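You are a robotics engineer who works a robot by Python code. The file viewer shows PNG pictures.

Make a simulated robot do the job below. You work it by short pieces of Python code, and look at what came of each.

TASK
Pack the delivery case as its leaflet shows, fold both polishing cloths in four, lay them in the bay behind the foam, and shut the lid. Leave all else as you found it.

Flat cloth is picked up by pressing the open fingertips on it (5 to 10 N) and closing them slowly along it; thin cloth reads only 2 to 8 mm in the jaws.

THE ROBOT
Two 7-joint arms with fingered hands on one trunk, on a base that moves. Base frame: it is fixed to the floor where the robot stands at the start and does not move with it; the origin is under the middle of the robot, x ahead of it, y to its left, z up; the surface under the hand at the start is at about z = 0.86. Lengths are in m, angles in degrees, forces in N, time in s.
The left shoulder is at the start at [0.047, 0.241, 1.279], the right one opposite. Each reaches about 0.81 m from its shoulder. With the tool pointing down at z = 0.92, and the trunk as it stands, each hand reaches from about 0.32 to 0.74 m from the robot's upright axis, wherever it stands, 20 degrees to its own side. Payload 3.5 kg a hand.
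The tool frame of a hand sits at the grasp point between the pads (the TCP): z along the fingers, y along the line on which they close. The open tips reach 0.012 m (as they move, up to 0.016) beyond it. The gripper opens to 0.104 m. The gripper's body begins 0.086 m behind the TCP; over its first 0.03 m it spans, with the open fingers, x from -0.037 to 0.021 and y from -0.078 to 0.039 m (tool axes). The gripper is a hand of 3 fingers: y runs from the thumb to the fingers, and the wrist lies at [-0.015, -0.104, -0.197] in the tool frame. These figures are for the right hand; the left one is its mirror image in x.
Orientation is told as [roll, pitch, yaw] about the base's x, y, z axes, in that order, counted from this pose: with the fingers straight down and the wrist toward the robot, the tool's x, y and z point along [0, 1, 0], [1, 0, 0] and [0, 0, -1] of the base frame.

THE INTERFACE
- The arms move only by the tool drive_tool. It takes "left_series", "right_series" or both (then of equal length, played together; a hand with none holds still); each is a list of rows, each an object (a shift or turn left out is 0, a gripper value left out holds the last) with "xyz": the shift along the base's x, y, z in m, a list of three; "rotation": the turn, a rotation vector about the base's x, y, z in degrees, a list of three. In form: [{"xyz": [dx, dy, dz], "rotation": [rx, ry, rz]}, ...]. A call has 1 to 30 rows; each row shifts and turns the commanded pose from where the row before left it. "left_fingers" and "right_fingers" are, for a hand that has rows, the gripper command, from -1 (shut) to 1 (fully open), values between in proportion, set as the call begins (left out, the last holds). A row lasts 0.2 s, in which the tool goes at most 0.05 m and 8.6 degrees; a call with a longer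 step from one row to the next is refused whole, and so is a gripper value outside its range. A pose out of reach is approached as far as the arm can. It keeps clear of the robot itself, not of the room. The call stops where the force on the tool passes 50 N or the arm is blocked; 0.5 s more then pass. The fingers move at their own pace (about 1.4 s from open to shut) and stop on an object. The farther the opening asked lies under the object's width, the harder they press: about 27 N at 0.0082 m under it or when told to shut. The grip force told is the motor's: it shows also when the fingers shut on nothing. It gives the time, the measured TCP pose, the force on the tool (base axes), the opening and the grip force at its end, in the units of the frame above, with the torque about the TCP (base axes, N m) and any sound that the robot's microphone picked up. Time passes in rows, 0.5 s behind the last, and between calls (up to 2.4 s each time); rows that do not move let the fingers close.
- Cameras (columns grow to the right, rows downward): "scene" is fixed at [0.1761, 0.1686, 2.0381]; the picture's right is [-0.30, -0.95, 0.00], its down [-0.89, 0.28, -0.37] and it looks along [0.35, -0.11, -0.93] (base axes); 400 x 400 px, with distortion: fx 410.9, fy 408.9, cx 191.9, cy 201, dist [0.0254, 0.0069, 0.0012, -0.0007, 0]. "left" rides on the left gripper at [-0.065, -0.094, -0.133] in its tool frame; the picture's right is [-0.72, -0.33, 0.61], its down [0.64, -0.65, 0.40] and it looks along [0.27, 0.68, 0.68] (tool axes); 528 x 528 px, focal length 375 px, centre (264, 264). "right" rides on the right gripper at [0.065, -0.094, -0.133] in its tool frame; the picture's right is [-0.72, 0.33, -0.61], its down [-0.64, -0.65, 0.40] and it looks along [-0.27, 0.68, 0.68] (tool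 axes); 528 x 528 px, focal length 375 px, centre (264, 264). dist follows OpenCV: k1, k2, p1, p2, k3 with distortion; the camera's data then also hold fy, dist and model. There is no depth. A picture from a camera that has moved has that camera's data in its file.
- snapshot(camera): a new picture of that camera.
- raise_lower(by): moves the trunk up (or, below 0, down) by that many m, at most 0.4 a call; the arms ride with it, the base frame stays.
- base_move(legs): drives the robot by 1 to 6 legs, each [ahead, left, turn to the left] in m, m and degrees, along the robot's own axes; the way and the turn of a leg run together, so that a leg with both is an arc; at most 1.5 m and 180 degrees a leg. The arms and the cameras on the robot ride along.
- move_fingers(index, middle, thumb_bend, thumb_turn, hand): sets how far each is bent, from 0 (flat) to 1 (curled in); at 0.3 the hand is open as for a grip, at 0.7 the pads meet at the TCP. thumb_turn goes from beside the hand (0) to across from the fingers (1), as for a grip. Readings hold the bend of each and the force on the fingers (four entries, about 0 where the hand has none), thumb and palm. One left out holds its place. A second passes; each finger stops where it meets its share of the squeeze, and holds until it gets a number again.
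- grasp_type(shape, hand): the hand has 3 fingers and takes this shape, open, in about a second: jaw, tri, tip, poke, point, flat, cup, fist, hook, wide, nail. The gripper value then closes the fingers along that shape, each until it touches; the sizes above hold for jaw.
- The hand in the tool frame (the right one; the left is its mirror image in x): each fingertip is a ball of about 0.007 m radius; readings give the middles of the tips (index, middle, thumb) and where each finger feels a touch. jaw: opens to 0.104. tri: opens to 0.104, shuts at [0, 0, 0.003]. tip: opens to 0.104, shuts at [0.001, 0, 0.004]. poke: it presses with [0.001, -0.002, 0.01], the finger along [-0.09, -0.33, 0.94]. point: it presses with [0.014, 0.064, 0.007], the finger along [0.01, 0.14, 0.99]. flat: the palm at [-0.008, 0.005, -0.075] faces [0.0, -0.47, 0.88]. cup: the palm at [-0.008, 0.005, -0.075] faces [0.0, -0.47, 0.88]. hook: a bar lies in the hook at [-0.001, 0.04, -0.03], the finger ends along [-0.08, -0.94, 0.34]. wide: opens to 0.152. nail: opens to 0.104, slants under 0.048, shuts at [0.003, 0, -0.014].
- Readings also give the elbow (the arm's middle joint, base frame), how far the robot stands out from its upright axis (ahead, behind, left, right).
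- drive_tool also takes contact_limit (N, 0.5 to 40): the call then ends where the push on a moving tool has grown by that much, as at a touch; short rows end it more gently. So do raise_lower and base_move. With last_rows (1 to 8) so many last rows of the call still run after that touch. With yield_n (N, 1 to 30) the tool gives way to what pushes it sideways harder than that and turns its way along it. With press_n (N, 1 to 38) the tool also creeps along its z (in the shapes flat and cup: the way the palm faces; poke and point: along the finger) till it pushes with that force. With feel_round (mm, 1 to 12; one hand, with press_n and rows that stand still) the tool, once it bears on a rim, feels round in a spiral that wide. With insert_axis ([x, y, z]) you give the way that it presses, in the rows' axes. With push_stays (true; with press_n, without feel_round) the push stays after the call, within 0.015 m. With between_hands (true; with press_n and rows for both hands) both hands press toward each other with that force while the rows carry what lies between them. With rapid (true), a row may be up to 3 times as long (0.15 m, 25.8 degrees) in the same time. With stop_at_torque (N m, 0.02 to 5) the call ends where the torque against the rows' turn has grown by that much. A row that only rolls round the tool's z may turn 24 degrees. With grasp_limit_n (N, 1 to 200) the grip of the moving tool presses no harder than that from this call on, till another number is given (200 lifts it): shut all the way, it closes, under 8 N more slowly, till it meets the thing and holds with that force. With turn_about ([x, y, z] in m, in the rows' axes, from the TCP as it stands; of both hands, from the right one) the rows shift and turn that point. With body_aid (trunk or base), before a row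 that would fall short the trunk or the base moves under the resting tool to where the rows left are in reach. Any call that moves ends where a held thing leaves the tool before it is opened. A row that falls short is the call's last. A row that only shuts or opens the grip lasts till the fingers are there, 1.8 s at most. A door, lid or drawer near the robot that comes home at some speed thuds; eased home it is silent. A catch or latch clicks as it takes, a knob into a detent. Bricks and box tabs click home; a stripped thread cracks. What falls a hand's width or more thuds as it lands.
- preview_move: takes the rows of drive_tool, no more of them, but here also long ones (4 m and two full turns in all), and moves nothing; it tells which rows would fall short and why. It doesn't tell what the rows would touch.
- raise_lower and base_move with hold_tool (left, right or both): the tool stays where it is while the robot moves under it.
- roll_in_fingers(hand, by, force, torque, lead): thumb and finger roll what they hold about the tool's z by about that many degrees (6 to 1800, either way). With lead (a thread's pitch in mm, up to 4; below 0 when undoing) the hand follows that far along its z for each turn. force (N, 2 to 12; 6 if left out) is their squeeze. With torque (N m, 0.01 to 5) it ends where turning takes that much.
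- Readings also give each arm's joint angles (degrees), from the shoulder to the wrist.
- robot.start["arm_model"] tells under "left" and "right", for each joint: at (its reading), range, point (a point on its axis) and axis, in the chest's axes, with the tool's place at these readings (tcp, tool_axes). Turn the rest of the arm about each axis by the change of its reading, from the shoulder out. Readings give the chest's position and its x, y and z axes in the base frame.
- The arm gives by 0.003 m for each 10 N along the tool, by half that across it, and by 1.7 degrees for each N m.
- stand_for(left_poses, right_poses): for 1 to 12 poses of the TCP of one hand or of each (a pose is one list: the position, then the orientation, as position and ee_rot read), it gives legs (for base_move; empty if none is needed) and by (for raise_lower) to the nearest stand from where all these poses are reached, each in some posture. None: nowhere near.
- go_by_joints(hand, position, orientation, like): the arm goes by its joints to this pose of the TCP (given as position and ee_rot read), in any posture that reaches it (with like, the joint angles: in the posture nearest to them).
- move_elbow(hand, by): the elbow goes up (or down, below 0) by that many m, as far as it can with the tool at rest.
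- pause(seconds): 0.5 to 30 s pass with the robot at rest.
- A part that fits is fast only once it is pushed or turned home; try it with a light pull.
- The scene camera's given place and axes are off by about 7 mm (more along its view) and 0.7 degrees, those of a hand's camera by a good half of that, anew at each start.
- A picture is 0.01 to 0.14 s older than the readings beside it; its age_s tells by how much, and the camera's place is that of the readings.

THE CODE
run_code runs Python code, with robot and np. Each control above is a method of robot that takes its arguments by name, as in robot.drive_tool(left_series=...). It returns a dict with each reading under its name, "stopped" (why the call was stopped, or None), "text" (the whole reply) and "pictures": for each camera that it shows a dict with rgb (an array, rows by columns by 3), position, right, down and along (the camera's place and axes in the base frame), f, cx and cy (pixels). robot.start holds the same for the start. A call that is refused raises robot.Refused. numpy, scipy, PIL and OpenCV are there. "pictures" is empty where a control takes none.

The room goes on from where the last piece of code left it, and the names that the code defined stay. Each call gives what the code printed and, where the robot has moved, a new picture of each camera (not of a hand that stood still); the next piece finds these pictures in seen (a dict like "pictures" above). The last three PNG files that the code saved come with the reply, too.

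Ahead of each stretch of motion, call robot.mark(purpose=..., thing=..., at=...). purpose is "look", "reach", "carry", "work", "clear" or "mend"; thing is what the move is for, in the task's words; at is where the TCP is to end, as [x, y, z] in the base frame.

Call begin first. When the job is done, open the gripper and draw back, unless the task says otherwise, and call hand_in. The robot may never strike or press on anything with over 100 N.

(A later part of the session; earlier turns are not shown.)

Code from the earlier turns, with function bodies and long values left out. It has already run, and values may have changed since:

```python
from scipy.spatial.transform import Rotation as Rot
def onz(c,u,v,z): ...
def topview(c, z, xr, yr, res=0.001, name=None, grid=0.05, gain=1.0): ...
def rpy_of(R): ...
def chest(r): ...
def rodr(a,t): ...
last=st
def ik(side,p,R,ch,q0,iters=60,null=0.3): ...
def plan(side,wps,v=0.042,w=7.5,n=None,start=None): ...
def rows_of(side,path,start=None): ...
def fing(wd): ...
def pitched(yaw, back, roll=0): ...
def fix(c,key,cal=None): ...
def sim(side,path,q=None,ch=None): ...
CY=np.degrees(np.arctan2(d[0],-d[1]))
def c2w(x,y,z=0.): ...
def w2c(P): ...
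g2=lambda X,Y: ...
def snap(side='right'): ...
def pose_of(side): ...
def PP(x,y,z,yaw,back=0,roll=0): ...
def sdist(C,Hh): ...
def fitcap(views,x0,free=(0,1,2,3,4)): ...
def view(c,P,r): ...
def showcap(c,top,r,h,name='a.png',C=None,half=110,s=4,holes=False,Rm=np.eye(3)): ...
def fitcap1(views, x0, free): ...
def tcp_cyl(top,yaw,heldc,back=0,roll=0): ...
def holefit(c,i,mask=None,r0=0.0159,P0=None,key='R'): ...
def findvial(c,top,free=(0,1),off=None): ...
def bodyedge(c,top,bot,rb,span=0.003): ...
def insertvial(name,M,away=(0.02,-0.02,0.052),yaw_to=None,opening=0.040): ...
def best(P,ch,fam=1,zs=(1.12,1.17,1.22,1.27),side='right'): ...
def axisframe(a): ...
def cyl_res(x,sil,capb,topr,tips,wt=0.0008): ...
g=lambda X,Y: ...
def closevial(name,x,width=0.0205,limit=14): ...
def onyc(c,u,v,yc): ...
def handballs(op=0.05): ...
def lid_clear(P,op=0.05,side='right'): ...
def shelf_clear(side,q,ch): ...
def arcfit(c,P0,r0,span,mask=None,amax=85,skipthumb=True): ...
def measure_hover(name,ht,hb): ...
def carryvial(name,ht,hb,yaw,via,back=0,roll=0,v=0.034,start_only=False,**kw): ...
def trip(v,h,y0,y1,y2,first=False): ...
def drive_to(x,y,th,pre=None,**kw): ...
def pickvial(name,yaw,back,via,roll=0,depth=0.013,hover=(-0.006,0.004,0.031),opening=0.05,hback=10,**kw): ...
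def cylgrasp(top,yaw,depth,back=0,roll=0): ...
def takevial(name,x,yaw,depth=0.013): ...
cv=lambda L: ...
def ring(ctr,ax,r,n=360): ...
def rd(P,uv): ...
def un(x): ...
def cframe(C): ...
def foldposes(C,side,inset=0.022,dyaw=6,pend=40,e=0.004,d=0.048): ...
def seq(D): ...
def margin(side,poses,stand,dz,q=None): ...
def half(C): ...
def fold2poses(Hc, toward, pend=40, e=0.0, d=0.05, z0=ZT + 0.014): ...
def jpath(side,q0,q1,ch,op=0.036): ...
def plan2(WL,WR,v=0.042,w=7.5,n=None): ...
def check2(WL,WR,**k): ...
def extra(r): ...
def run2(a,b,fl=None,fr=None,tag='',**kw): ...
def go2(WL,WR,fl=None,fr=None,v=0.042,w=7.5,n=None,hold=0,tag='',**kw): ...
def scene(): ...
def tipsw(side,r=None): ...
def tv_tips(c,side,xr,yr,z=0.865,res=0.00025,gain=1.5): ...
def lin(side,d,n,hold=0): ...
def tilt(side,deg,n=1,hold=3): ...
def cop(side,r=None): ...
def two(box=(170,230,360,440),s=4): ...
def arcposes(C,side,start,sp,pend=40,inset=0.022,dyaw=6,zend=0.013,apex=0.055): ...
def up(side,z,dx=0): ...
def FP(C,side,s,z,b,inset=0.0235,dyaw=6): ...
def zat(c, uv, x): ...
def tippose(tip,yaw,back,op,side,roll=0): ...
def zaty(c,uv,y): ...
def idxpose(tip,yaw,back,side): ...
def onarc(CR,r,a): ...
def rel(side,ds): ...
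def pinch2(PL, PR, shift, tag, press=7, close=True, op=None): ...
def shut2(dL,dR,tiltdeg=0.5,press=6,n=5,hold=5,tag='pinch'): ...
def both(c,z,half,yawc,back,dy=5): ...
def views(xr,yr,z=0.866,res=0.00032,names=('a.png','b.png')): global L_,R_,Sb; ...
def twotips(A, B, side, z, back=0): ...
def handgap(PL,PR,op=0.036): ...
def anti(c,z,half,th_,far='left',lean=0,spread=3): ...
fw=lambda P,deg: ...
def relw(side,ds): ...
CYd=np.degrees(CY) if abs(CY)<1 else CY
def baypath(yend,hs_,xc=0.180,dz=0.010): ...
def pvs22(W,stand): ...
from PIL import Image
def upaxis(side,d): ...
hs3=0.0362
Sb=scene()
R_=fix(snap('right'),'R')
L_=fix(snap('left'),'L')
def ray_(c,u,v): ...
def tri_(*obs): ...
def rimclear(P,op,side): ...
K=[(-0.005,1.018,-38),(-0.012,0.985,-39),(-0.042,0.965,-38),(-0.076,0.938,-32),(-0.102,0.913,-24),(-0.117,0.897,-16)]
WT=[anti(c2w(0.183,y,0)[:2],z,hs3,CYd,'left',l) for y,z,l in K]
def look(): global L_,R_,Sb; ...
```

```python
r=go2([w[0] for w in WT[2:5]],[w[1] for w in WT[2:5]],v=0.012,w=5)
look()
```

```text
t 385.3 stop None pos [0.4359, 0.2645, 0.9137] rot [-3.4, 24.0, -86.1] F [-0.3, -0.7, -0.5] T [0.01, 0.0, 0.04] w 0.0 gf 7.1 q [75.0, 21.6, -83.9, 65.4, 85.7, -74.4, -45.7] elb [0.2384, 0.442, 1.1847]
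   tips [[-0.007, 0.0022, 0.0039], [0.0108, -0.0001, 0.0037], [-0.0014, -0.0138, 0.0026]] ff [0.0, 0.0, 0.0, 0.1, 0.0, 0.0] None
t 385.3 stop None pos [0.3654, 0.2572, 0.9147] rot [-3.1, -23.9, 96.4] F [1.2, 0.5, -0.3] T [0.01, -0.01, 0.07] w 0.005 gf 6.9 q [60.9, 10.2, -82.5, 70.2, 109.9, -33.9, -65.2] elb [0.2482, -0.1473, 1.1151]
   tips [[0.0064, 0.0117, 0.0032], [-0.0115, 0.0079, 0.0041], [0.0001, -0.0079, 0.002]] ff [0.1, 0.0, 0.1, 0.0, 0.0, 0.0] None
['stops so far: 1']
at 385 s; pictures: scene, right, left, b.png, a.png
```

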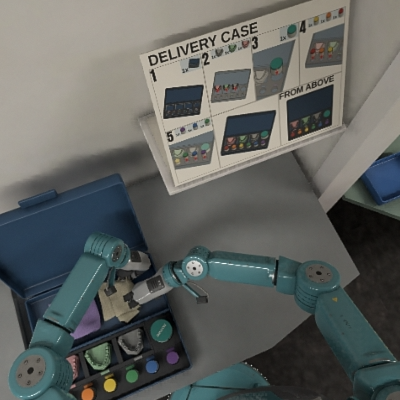

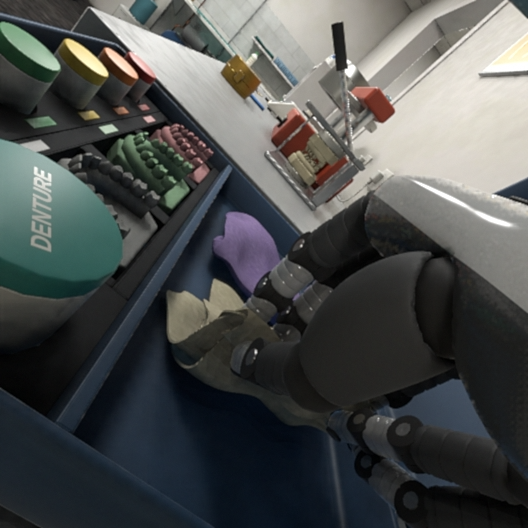

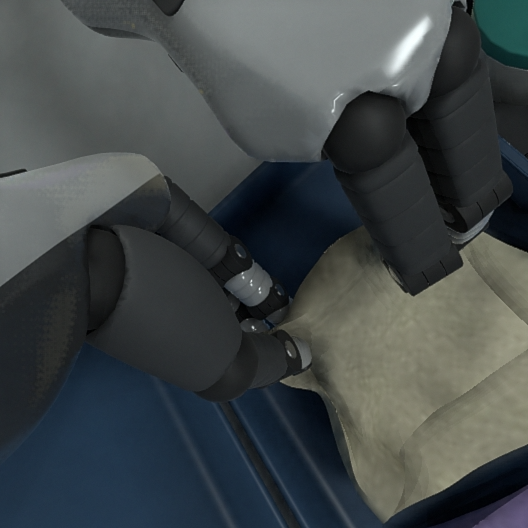

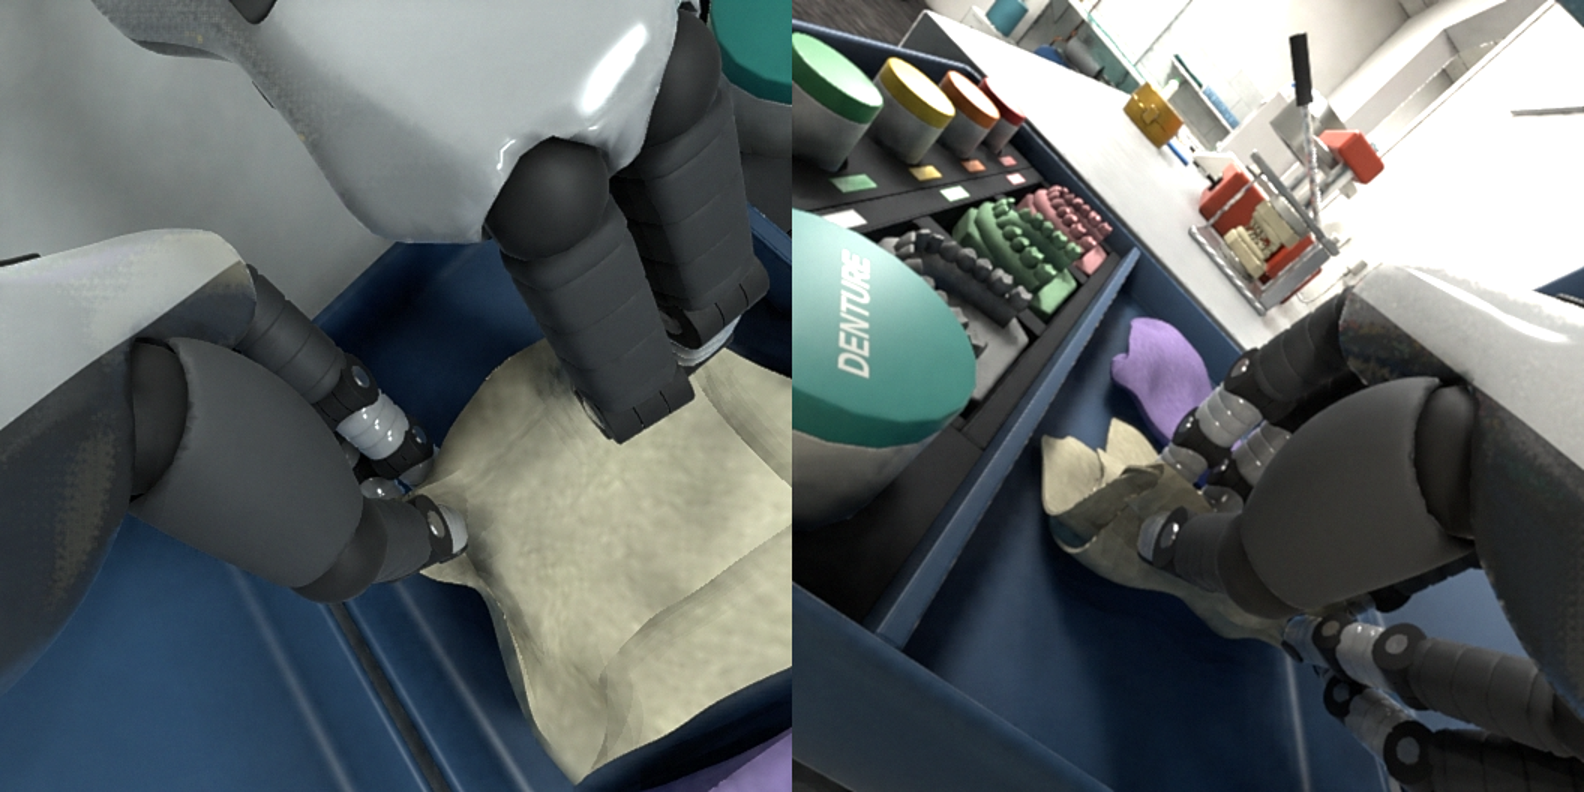

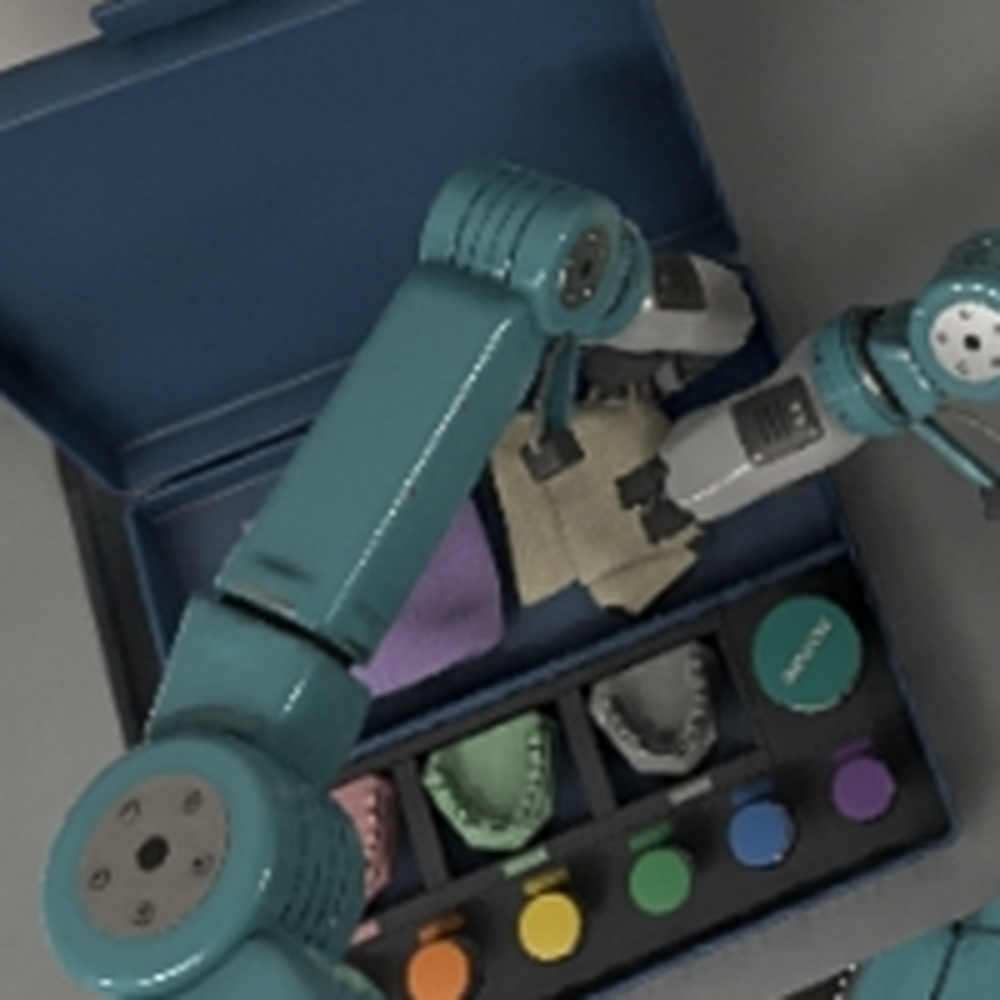

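```python
im=np.clip(R_['rgb'][255:415,140:300].astype(float)*2.0,0,255).astype(np.uint8)
Image.fromarray(im).resize((1120,1120),Image.BICUBIC).save('a.png')
topview(Sb,0.878,(0.29,0.49),(0.17,0.39),0.00022,'b.png',gain=1.6,grid=0.02)
topview(L_,0.878,(0.29,0.49),(0.17,0.39),0.00022,'c.png',gain=1.8,grid=0.02)
```

```text
at 385 s; pictures: a.png, b.png, c.png
```

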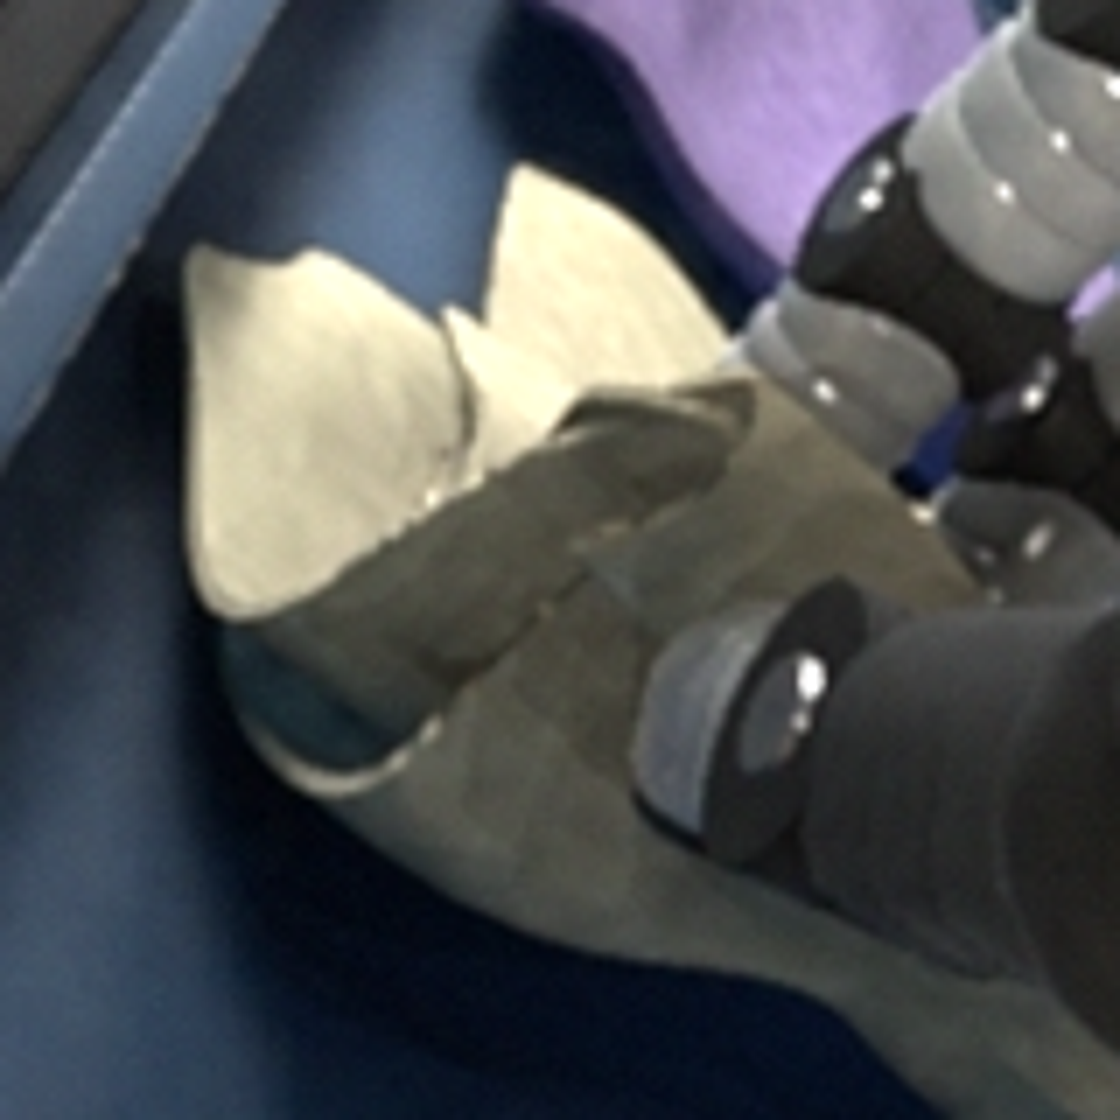

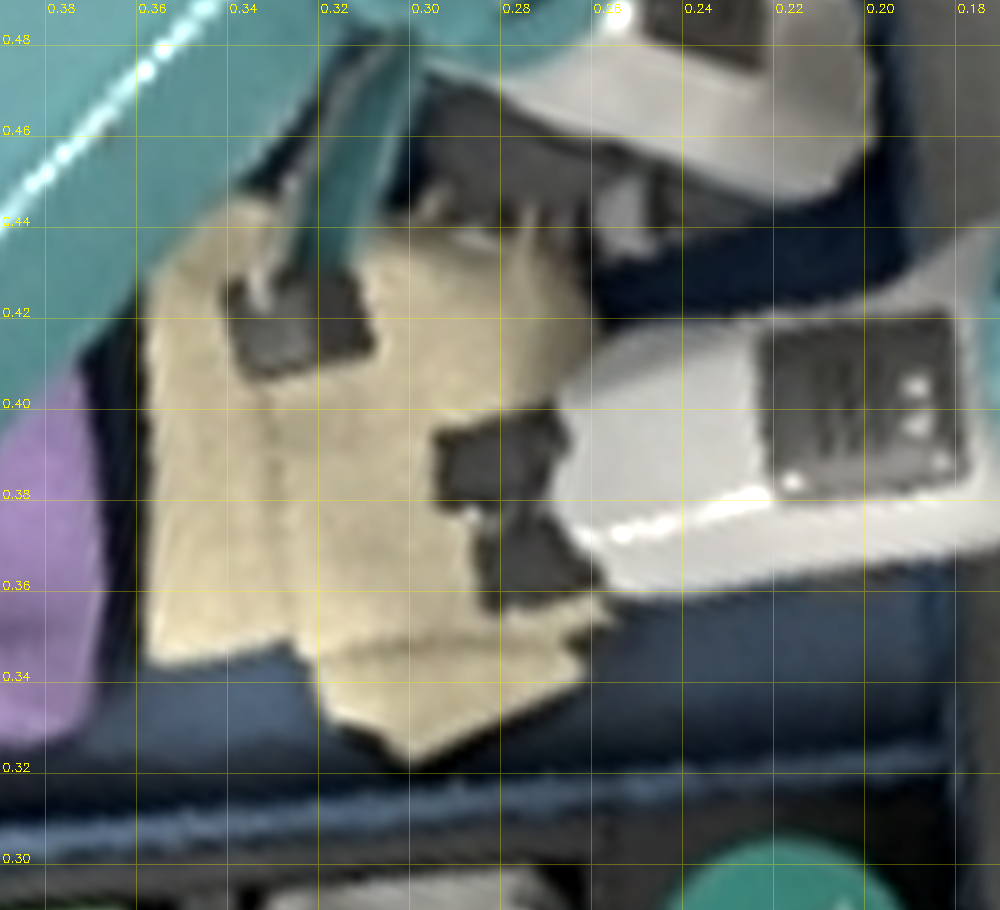

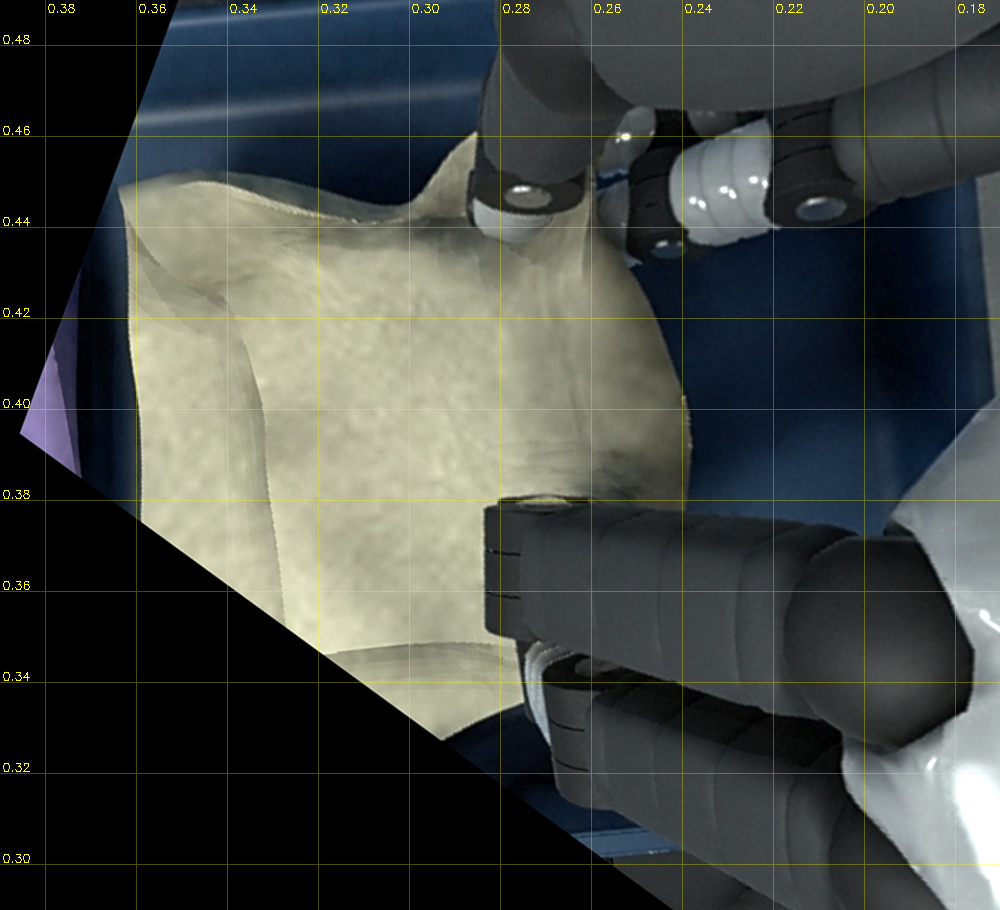

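```python
WE=anti(c2w(0.184,-0.118,0)[:2],0.896,hs3+0.0003,CYd,'left',-14)
r=go2([WE[0]],[WE[1]],v=0.008,w=4)
robot.mark(purpose='clear',thing='tan polishing cloth',at=[0.44,0.24,0.96])
f=fing(0.030)
r=run2(lin('left',[0,0.001,0.002],1,4),lin('right',[0,0.0,0.002],1,4),fl=f,fr=f)
r=go2(relw('left',[[0.001,-0.002,0.02],[0.002,-0.008,0.055]]),relw('right',[[-0.001,-0.003,0.02],[-0.002,-0.009,0.055]]),v=0.013)
look()
```

```text
t 386.9 stop None pos [0.4393, 0.2479, 0.8959] rot [-3.2, 14.1, -85.8] F [-1.0, 0.3, 0.4] T [0.01, -0.03, 0.01] w 0.0 gf 7.3 q [70.3, 22.9, -79.3, 63.5, 89.9, -68.6, -52.4] elb [0.2295, 0.4467, 1.1634]
   tips [[-0.007, 0.0022, 0.0039], [0.0108, -0.0001, 0.0037], [-0.0014, -0.0138, 0.0026]] ff [0.1, 0.0, 0.1, 0.0, 0.0, 0.1] None
t 386.9 stop None pos [0.3673, 0.2414, 0.8959] rot [-3.4, -14.1, 96.1] F [1.3, -0.1, -0.3] T [0.05, 0.01, 0.02] w 0.0049 gf 6.8 q [66.9, 9.4, -90.6, 71.1, 101.9, -33.7, -52.0] elb [0.257, -0.147, 1.1382]
   tips [[0.0064, 0.0117, 0.0032], [-0.0115, 0.0079, 0.0041], [0.0001, -0.0079, 0.002]] ff [0.0, 0.0, 0.1, 0.0, 0.1, 0.0] None
['stops so far: 1']
t 388.1 stop None pos [0.4407, 0.2489, 0.8984] rot [-3.2, 14.1, -85.8] F [0.3, -0.1, -0.4] T [0.0, 0.02, 0.02] w 0.031 gf 0.0 q [70.5, 23.0, -79.2, 63.7, 90.0, -68.8, -52.4] elb [0.2257, 0.4491, 1.1666]
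   tips [[-0.006, 0.0225, 0.0046], [0.0113, 0.0226, 0.0043], [-0.0002, -0.0235, 0.0033]] ff [0.0, 0.0, 0.1, 0.1, 0.0, 0.1] [-0.39, -0.07, 0.04]
t 388.1 stop None pos [0.3654, 0.2432, 0.8985] rot [-3.4, -14.1, 96.1] F [-0.4, 0.5, 0.4] T [0.0, 0.01, 0.02] w 0.029 gf 0.0 q [67.1, 9.5, -90.7, 71.4, 101.7, -33.7, -51.5] elb [0.2615, -0.1456, 1.1387]
   tips [[0.0063, 0.0223, 0.0037], [-0.0104, 0.0217, 0.0046], [-0.0001, -0.0225, 0.0026]] ff [0.0, 0.0, 0.1, 0.1, 0.0, 0.1] [0.13, -0.21, -0.26]
['stops so far: 1']
t 389.9 stop None pos [0.4419, 0.2407, 0.9529] rot [-3.2, 14.1, -85.8] F [-0.6, 0.4, -0.3] T [0.02, -0.02, -0.01] w 0.0313 gf 0.0 q [76.0, 24.3, -79.2, 68.8, 92.1, -72.9, -47.2] elb [0.2357, 0.4565, 1.1949]
   tips [[-0.006, 0.0225, 0.0046], [0.0113, 0.0226, 0.0043], [-0.0002, -0.0235, 0.0033]] ff [0.0, 0.0, 0.0, 0.0, 0.0, 0.0] None
t 389.9 stop None pos [0.3638, 0.2327, 0.9532] rot [-3.4, -14.1, 96.1] F [0.3, 0.3, 0.4] T [0.05, -0.02, -0.03] w 0.029 gf 0.1 q [74.4, 13.8, -92.2, 81.3, 100.4, -34.4, -41.6] elb [0.2715, -0.1667, 1.1742]
   tips [[0.0063, 0.0223, 0.0037], [-0.0104, 0.0217, 0.0046], [-0.0001, -0.0225, 0.0026]] ff [0.0, 0.0, 0.0, 0.1, 0.0, 0.1] None
['stops so far: 1']
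at 390 s; pictures: scene, right, left, b.png, a.png
```

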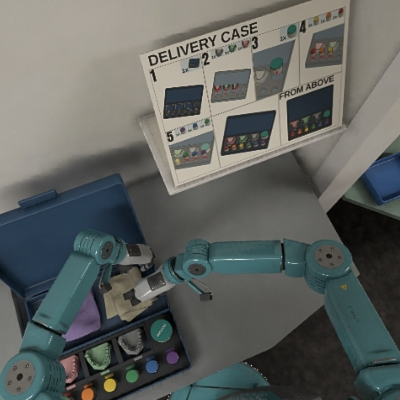

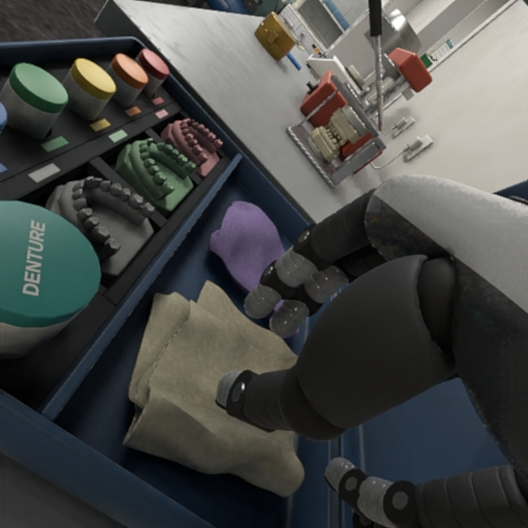

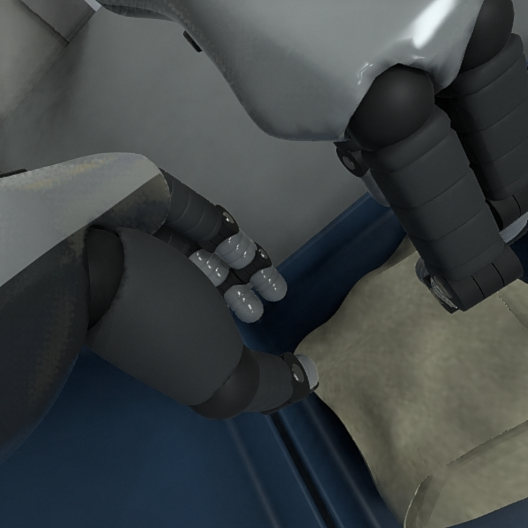

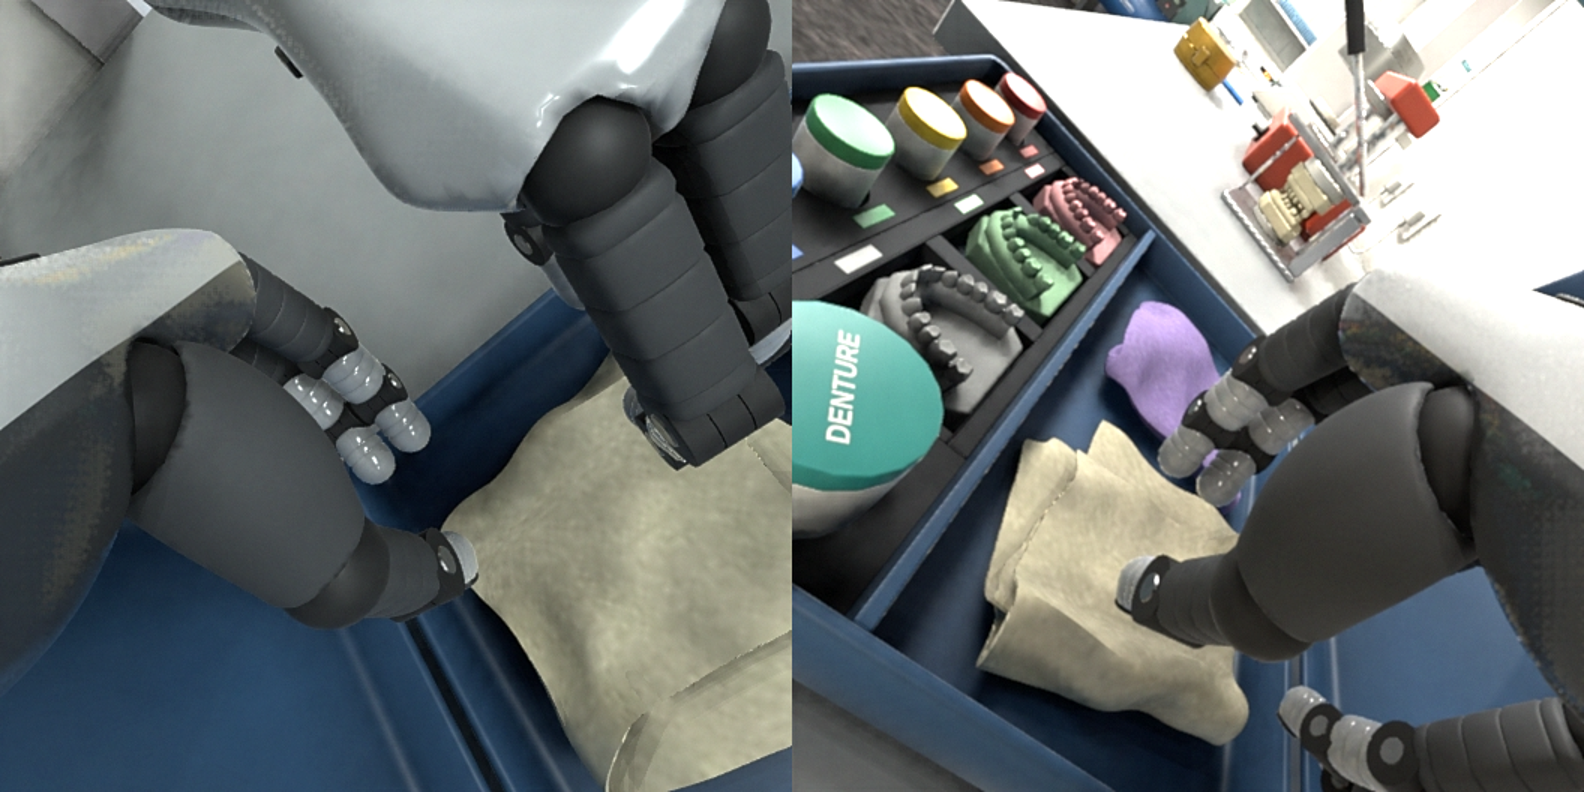

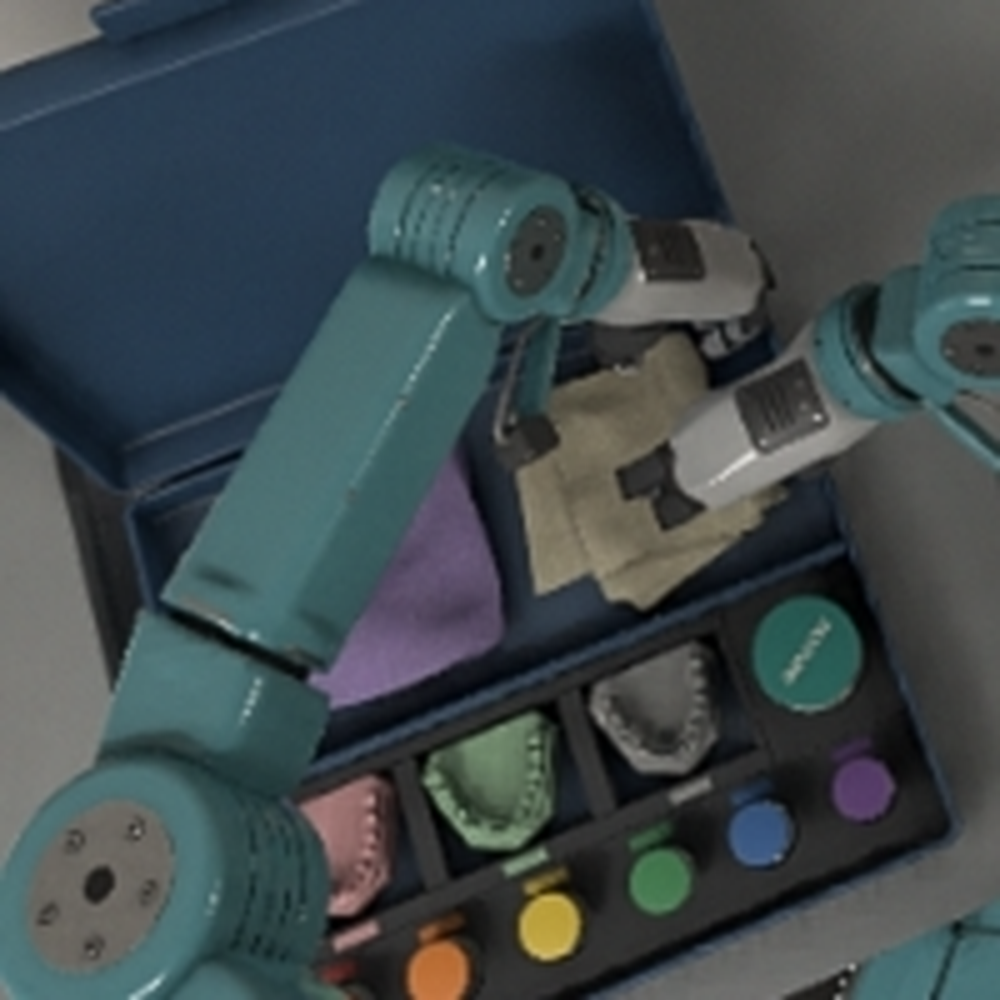

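```python
for nm,uv in dict(flask=(272,55),artic1=(290,130),artic2=(335,185),corner=(100,2)).items(): print(nm,np.round(onz(R_,*uv,0.92),3))
Image.fromarray(np.clip(Sb['rgb'][160:270,0:165]*1.7,0,255).astype(np.uint8)).resize((1320,880),Image.BICUBIC).save('a.png')
print(robot.start['left_position'],robot.start['left_ee_rot'],robot.start['right_position'],robot.start['right_ee_rot'])
print([j['range'] for j in robot.start['arm_model']['right']['joints']] if 'joints' in robot.start['arm_model']['right'] else robot.start['arm_model']['right'])
```

```text
flask [0.161 1.037 0.92 ]
artic1 [0.306 0.706 0.92 ]
artic2 [0.417 0.707 0.92 ]
corner [0.119 0.453 0.92 ]
[0.33, 0.4149, 1.276] [0.0, 0.0, 0.0] [0.3434, 0.0485, 1.2021] [0.0, 0.0, 0.0]
{'at': [121.17, 4.4, -86.01, 116.39, -97.69, 97.32, -68.84], 'range': [[-66.0, 170.0], [-23.0, 147.0], [-147.0, 147.0], [2.0, 144.0], [-164.0, 164.0], [-115.0, 115.0], [-172.0, 172.0]], 'point': [[0.02, -0.1735, 0.0], [0.02, -0.2405, 0.0], [0.0972, -0.2475, 0.0467], [0.2781, -0.2351, 0.1585], [0.2691, -0.142, 0.1605], [0.2023, 0.0332, 0.1339], [0.2386, 0.0332, 0.0926]], 'axis': [[0.0, -1.0, 0.0], [0.5176, 0.0, -0.8556], [0.8531, -0.0768, 0.5161], [-0.5209, -0.0694, 0.8508], [-0.3527, 0.9251, -0.1405], [-0.7006, -0.3606, -0.6157], [0.6602, -0.0001, -0.7511]], 'slides': [False, False, False, False, False, False, False], 'tcp': [0.3213, 0.0483, -0.0549], 'tool_axes': [[0.0003, 1.0, 0.0002], [0.9972, -0.0003, 0.0752], [0.0752, 0.0002, -0.9972]]}
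at 390 s; pictures: a.png
```

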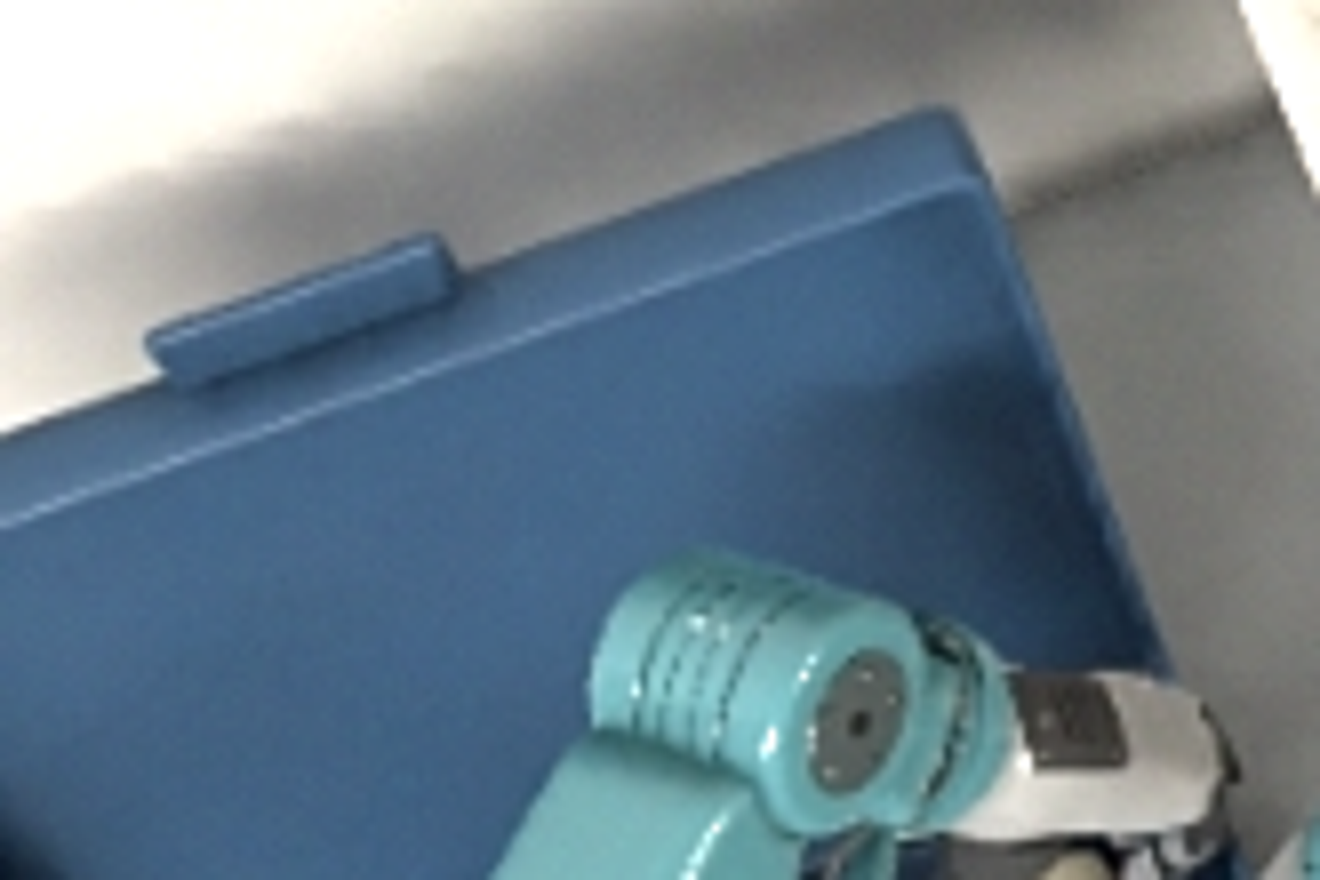

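```python
HX,HZ=0.267,0.905
Zc=rodr([0,0,1],np.radians(CY))
def lidframe(phi):
    a=np.radians(phi); return np.array([[np.cos(a),0,np.sin(a)],[0,1,0],[-np.sin(a),0,np.cos(a)]])  # columns: toward hinge, y, outer normal (case axes)
def l2w(phi,r,y,n): return c2w(*(np.array([HX,0,HZ])+lidframe(phi)@np.array([-r,y,n])))
def w2l(phi,P):
    v=lidframe(phi).T@(w2c(P)-np.array([HX,0,HZ])); return np.array([-v[0],v[1],v[2]])
def handR(phi,beta,alpha=0,gam=0):
    # beta: tilt of the fingers down onto the lid's face; alpha: swing toward the hinge; gam: lag behind the lid
    return Zc@lidframe(phi-gam)@pitched(90-alpha,90-beta)
def boxd(L,lo,hi):
    L=np.atleast_2d(L); e=np.maximum(np.array(lo)-L,L-np.array(hi)); return np.linalg.norm(np.maximum(e,0),axis=1)+np.minimum(e.max(1),0)
def digits(op):
    B=handballs(op); seg=lambda i,j:np.linspace(B[i],B[j],8)
    return np.vstack([seg(2,9),seg(9,10)]),np.vstack([seg(0,3),seg(3,5),seg(1,4),seg(4,6)]),B[[7,8,11,12,13,14,15,16,17]]
def lid_d(phi,P,balls):
    p,R=P; L=np.array([w2l(phi,p+R@b[:3]) for b in balls]); return float((boxd(L,(0,-0.178,0),(0.33,0.178,0.033))-balls[:,3]).min())
def base_d(P,balls):
    p,R=P; Q=np.array([w2c(p+R@b[:3]) for b in balls])
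    d=boxd(Q,(-0.063,-0.178,0.8),(0.267,0.178,0.905))-balls[:,3]; return float(d.min()),float((Q[:,2]-0.861-balls[:,3]).min())
def lidpose(phi,r,ov,R,op,gap=0.0):
    # thumb tip centre 'ov' inside the side face; the thumb lies 'gap' from the rim
    T,F,Bd=digits(op); tip=T[0,:3]; lo,hi=-0.08,0.0
    for _ in range(30):
        n=(lo+hi)/2; P=(l2w(phi,r,-0.178+ov,n)-R@tip,R)
        if lid_d(phi,P,T)>gap: lo=n
        else: hi=n
    return P
ch=chest(last); q0=np.array(last['right_joint angles'])
import itertools
res=[]
for r_,b0,a0,g0,a1 in itertools.product((0.18,0.22),(-25,-10,5),(0,20,40),(0,20),(0,20)):
    out=[]; q=q0.copy()
    for phi in(0,15,35,55,75,90,105):
        t=phi/105; R=handR(phi,35+(b0-35)*t,a1+(a0-a1)*t,g0*t); P=lidpose(phi,r_,0.012 if phi>5 else 0,R,0.05)
        q,err,mg,pts=ik('right',P[0],P[1],ch,q); out.append((mg if err<0.001 else -1000*err,min(shelf_clear('right',q,ch).values()),np.linalg.norm(pts[5]-pts[1]),q.round(0)))
    res.append((min(o[0] for o in out),min(o[1] for o in out),max(o[2] for o in out),(r_,b0,a0,g0,a1),out[0][3],out[3][3],out[-1][3]))
for x in sorted(res,key=lambda x:-min(x[0],x[1]*500))[:16]: print(round(x[0],1),x[1],round(x[2],3),*x[3:])
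```

```text
30.3 0.057 0.508 (0.18, -10, 0, 0, 20) [  7.   8. -27.  91. 101. -45. -92.] [ 25.   7. -28.  89. 100. -37. -22.] [ 50.  11. -48.  70.  60. -19.  79.]
23.7 0.058 0.474 (0.18, -25, 0, 0, 20) [  7.   8. -27.  91. 101. -45. -92.] [ 19.   5. -26.  92. 102. -32. -28.] [ 37.   1. -33.  82.  12. -33. 104.]
23.4 0.062 0.508 (0.18, -10, 0, 0, 0) [ 21.   6. -28.  75. 107. -67. -95.] [ 25.   0. -20.  79. 110. -50. -34.] [ 50.  10. -48.  70.  60. -19.  79.]
23.0 0.057 0.554 (0.18, 5, 0, 0, 20) [  7.   8. -27.  91. 101. -45. -92.] [ 30.   8. -30.  86.  98. -44. -18.] [ 53.  -0. -31.  48.  98. -40.  26.]
22.9 0.059 0.554 (0.18, 5, 0, 0, 0) [ 21.   6. -28.  75. 107. -67. -95.] [ 30.   2. -23.  75. 108. -55. -30.] [ 53.  -0. -30.  48.  97. -40.  26.]
22.9 0.046 0.524 (0.18, -10, 0, 20, 20) [  7.   8. -27.  91. 101. -45. -92.] [ 23.   4. -24.  88. 104. -42. -38.] [ 42.  -0. -29.  63. 100. -20.   6.]
21.3 0.048 0.496 (0.18, -25, 0, 20, 20) [  7.   8. -27.  91. 101. -45. -92.] [ 18.   1. -21.  89. 109. -40. -47.] [ 50.  13. -65.  75. 121.  22.  12.]
21.2 0.064 0.499 (0.18, -25, 0, 0, 0) [ 21.   6. -28.  75. 107. -67. -95.] [ 20.  -2. -18.  81. 112. -46. -39.] [ 37.   1. -33.  82.  12. -33. 104.]
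20.6 0.049 0.524 (0.18, -10, 0, 20, 0) [ 21.   6. -28.  75. 107. -67. -95.] [ 26.  -1. -19.  76. 113. -55. -46.] [ 42.  -0. -29.  63. 100. -20.   6.]
17.4 0.052 0.497 (0.18, -25, 0, 20, 0) [ 21.   6. -28.  75. 107. -67. -95.] [ 21.  -4. -16.  78. 116. -53. -52.] [ 50.  13. -64.  75. 121.  22.  12.]
17.2 0.051 0.564 (0.18, 5, 0, 20, 0) [ 21.   6. -28.  75. 107. -67. -95.] [ 31.   1. -22.  74. 110. -58. -42.] [ 52.  -6. -17.  41. 105. -45.  -9.]
17.2 0.046 0.564 (0.18, 5, 0, 20, 20) [  7.   8. -27.  91. 101. -45. -92.] [ 29.   7. -28.  86. 101. -45. -31.] [ 52.  -6. -17.  41. 105. -45.  -9.]
24.1 0.032 0.496 (0.18, -25, 20, 20, 0) [ 21.   6. -28.  75. 107. -67. -95.] [ 18.   1. -22.  90. 108. -38. -46.] [ 38.   2. -36.  83.  -0. -26.  91.]
26.7 0.031 0.497 (0.18, -10, 20, 20, 0) [ 21.   6. -28.  75. 107. -67. -95.] [ 23.   5. -25.  89. 103. -41. -37.] [ 51.  10. -47.  74.  44. -22.  67.]
25.3 0.029 0.472 (0.18, -25, 20, 20, 20) [  7.   8. -27.  91. 101. -45. -92.] [ 19.   9. -31.  99.  96. -22. -32.] [ 38.   2. -37.  83.  -1. -26.  92.]
30.7 0.027 0.497 (0.18, -10, 20, 20, 20) [  7.   8. -27.  91. 101. -45. -92.] [ 26.  14. -37.  98.  89. -24. -18.] [ 51.  11. -47.  74.  43. -21.  68.]
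at 390 s; pictures: none, as the robot has not moved
```

```python
def HR(phi):
    t=phi/105; return handR(phi,35*(1-t),15*(1-t),10*t)
RL=0.18
G0=lidpose(104.8,RL,0.016,HR(104.8),0.062,gap=0.014)
PRE=(G0[0]+Zc@np.array([0,-0.05,0]),G0[1])
p0,R0_=pose_of('right')
from scipy.spatial.transform import Slerp
sl=Slerp([0,1],Rot.from_matrix([R0_,PRE[1]]))
WRr=[(np.array([0.375,0.185,0.985]),sl(0.2).as_matrix()),(np.array([0.45,0.135,1.04]),sl(0.68).as_matrix()),PRE]
WLl=[PP(0.405,0.30,1.015,-84,-8),PP(0.27,0.47,1.06,-75,0),PP(0.15,0.575,1.06,-65,0)]
print(G0[0],PRE[0],rpy_of(G0[1]))
print(check2(WLl,WRr,v=0.035,w=6.5))
a,b=plan2(WLl,WRr,v=0.035,w=6.5)
print(min(handgap(x,y,0.06) for x,y in zip(a,b)),sim('left',a),sim('right',b))
T,F,Bd=digits(0.062); AL=np.vstack([T,F,Bd])
print([round(lid_d(104.8,y,AL),3) for y in b]); print([np.round(base_d(y,AL),3).tolist() for y in b]); print([float(lid_clear(x,0.031,'left')[0]) for x in a])
q=np.array(last['left_joint angles'])
for p,R in a[::2]+[a[-1]]:
    q,err,mg,pts=ik('left',p,R,ch,q,null=0.1); print(q.round(0),round(mg),round(np.linalg.norm(pts[5]-pts[1]),3),pts[3].round(2),pts[5].round(2))
```

```text
[0.5512478  0.21170645 1.08171229] [0.55582984 0.16191684 1.08171229] [89.97704907  4.81907759  5.32491084]
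(20, ['every row is in reach', 'left fingertips at the last pose, as now bent (base frame): [[0.154, 0.552, 1.056], [0.169, 0.56, 1.056], [0.139, 0.597, 1.057]]'])
-0.0079 ({'wrist': 0.161, 'fore': 0.171, 'elbow': 0.392, 'hand': 0.146, 'under': 0.167}, np.float64(0.0), array([ 65., 117., -77., 113., 136., -65., -86.])) ({'wrist': 0.072, 'fore': 0.091, 'elbow': 0.201, 'hand': 0.068, 'under': 0.086}, np.float64(0.0), array([ 60.,  19., -65.,  61., 155., -19.,  -6.]))
[0.115, 0.112, 0.107, 0.102, 0.094, 0.086, 0.078, 0.073, 0.069, 0.065, 0.062, 0.058, 0.053, 0.047, 0.04, 0.035, 0.031, 0.03, 0.028, 0.029]
[[0.031, 0.075], [0.038, 0.082], [0.048, 0.089], [0.058, 0.096], [0.066, 0.102], [0.075, 0.108], [0.083, 0.114], [0.091, 0.12], [0.099, 0.126], [0.106, 0.132], [0.114, 0.139], [0.121, 0.147], [0.127, 0.154], [0.134, 0.16], [0.141, 0.159], [0.148, 0.159], [0.155, 0.16], [0.162, 0.162], [0.171, 0.165], [0.176, 0.167]]
[0.0381, 0.0503, 0.063, 0.0763, 0.0896, 0.103, 0.1165, 0.1302, 0.1439, 0.1578, 0.1719, 0.1861, 0.2005, 0.2152, 0.2304, 0.2461, 0.2622, 0.2787, 0.2962, 0.3045]
[ 75.  27. -76.  72.  91. -74. -47.] 41 0.502 [0.23 0.47 1.19] [0.46 0.31 1.18]
[ 75.  37. -73.  84.  93. -74. -45.] 41 0.469 [0.2  0.51 1.2 ] [0.43 0.35 1.21]
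[ 74.  47. -70.  93.  97. -74. -45.] 41 0.44 [0.17 0.56 1.21] [0.4  0.4  1.23]
[ 71.  57. -66. 100. 102. -74. -47.] 41 0.416 [0.13 0.59 1.22] [0.37 0.44 1.24]
[ 67.  67. -61. 105. 107. -73. -50.] 39 0.398 [0.09 0.62 1.22] [0.33 0.49 1.25]
[ 61.  77. -56. 109. 112. -71. -54.] 35 0.384 [0.04 0.63 1.24] [0.3  0.53 1.26]
[ 55.  87. -53. 112. 119. -68. -61.] 32 0.374 [-0.01  0.64  1.27] [0.26 0.57 1.26]
[ 57.  98. -60. 113. 127. -64. -70.] 31 0.367 [-0.06  0.64  1.3 ] [0.22 0.61 1.26]
[ 68. 107. -74. 114. 129. -65. -76.] 30 0.364 [-0.1   0.64  1.31] [0.17 0.64 1.26]
[ 81. 114. -86. 114. 129. -70. -79.] 30 0.366 [-0.14  0.62  1.3 ] [0.13 0.67 1.26]
[ 87. 116. -90. 113. 127. -73. -78.] 31 0.368 [-0.15  0.62  1.29] [0.12 0.68 1.26]
at 390 s; pictures: scene
```

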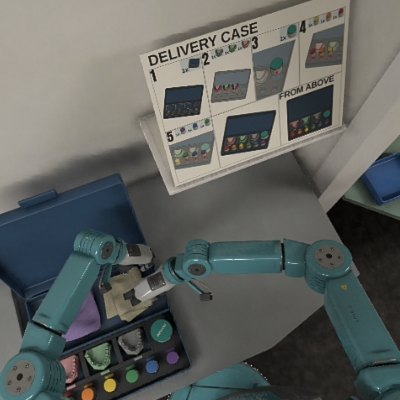

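```python
WRr=[(np.array([0.36,0.185,0.975]),sl(0.12).as_matrix()),(np.array([0.44,0.135,1.035]),sl(0.65).as_matrix()),PRE]
WLl=[PP(0.435,0.32,1.0,-85,6),PP(0.29,0.48,1.06,-75,0),PP(0.16,0.575,1.06,-65,0)]
print(check2(WLl,WRr,v=0.035,w=6.5))
a,b=plan2(WLl,WRr,v=0.035,w=6.5)
print([handgap(x,y,0.05) for x,y in zip(a,b)][:8],sim('left',a),sim('right',b))
print(min(lid_d(104.8,y,AL) for y in b),min(base_d(y,AL)[0] for y in b),min(float(lid_clear(x,0.031,'left')[0]) for x in a))
ARC=[lidpose(ph,RL,0.016 if ph>10 else 0,HR(ph),0.05) for ph in(100,90,80,70,60,50,40,30,20,10,4)]
seq=b[1::2]+[b[-1],G0]+ARC
print(robot.preview_move(right_series=rows_of('right',seq))['text'][:400])
print(sim('right',b+plan('right',[G0]+ARC,start=PRE)))
```

```text
(20, ['every row is in reach', 'left fingertips at the last pose, as now bent (base frame): [[0.164, 0.552, 1.056], [0.179, 0.56, 1.056], [0.149, 0.597, 1.057]]'])
[0.0294, 0.0342, 0.0268, 0.0426, 0.0744, 0.1035, 0.1281, 0.1537] ({'wrist': 0.165, 'fore': 0.176, 'elbow': 0.392, 'hand': 0.151, 'under': 0.171}, np.float64(0.0), array([ 61., 115., -74., 112., 137., -64., -86.])) ({'wrist': 0.072, 'fore': 0.091, 'elbow': 0.202, 'hand': 0.068, 'under': 0.091}, np.float64(0.0), array([ 60.,  20., -66.,  61., 156., -19.,  -7.]))
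0.027410768145910716 0.03155157703876133 0.0329
every row is in reach
right fingertips at the last pose, as now bent (base frame): [[0.314, 0.209, 0.951], [0.331, 0.206, 0.95], [0.314, 0.182, 0.914]]
({'wrist': 0.072, 'fore': 0.09, 'elbow': 0.202, 'hand': 0.052, 'under': 0.082}, np.float64(0.0), array([ 20.,  20., -46.,  89., 124., -36., -96.]))
at 390 s; pictures: scene
```

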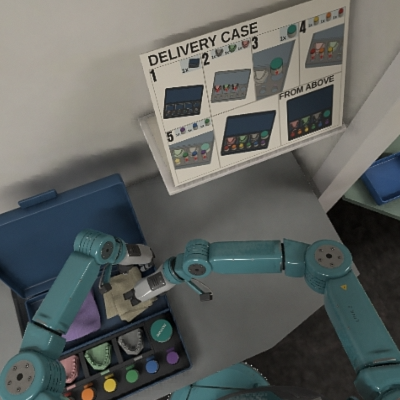

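```python
for nm,o in dict(nearspine=((R_,124,443),(Sb,157.5,298.5)),farspine=((R_,297,488),(Sb,136,267.5)),farspineL=((L_,297,352),(Sb,136,267.5)),Itop=((R_,207,281),(Sb,107.5,319)),Ibot=((R_,156,294),(Sb,128.5,322)),Otop=((R_,195,302),(Sb,119,315))).items():
    X,e=tri_(*o); print(nm,X,np.round(w2c(X),3),e)
im=np.clip(R_['rgb'][260:510,100:350].astype(float)*1.8,0,255).astype(np.uint8)
Image.fromarray(im).resize((1100,1100),Image.BICUBIC).save('a.png')
```

```text
nearspine [0.3585 0.2042 0.8787] [ 0.136 -0.155  0.879] [0.0004, 0.0004]
farspine [0.4567 0.2383 0.8958] [ 0.237 -0.13   0.896] [0.0006, 0.0006]
farspineL [0.4592 0.2395 0.8876] [ 0.239 -0.129  0.888] [0.0009, 0.0009]
Itop [0.3472 0.3487 0.8719] [ 0.138 -0.01   0.872] [0.0003, 0.0003]
Ibot [0.3229 0.2959 0.8736] [ 0.109 -0.06   0.874] [0.0007, 0.0007]
Otop [0.3479 0.316  0.8753] [ 0.136 -0.042  0.875] [0.0005, 0.0005]
at 390 s; pictures: a.png
```

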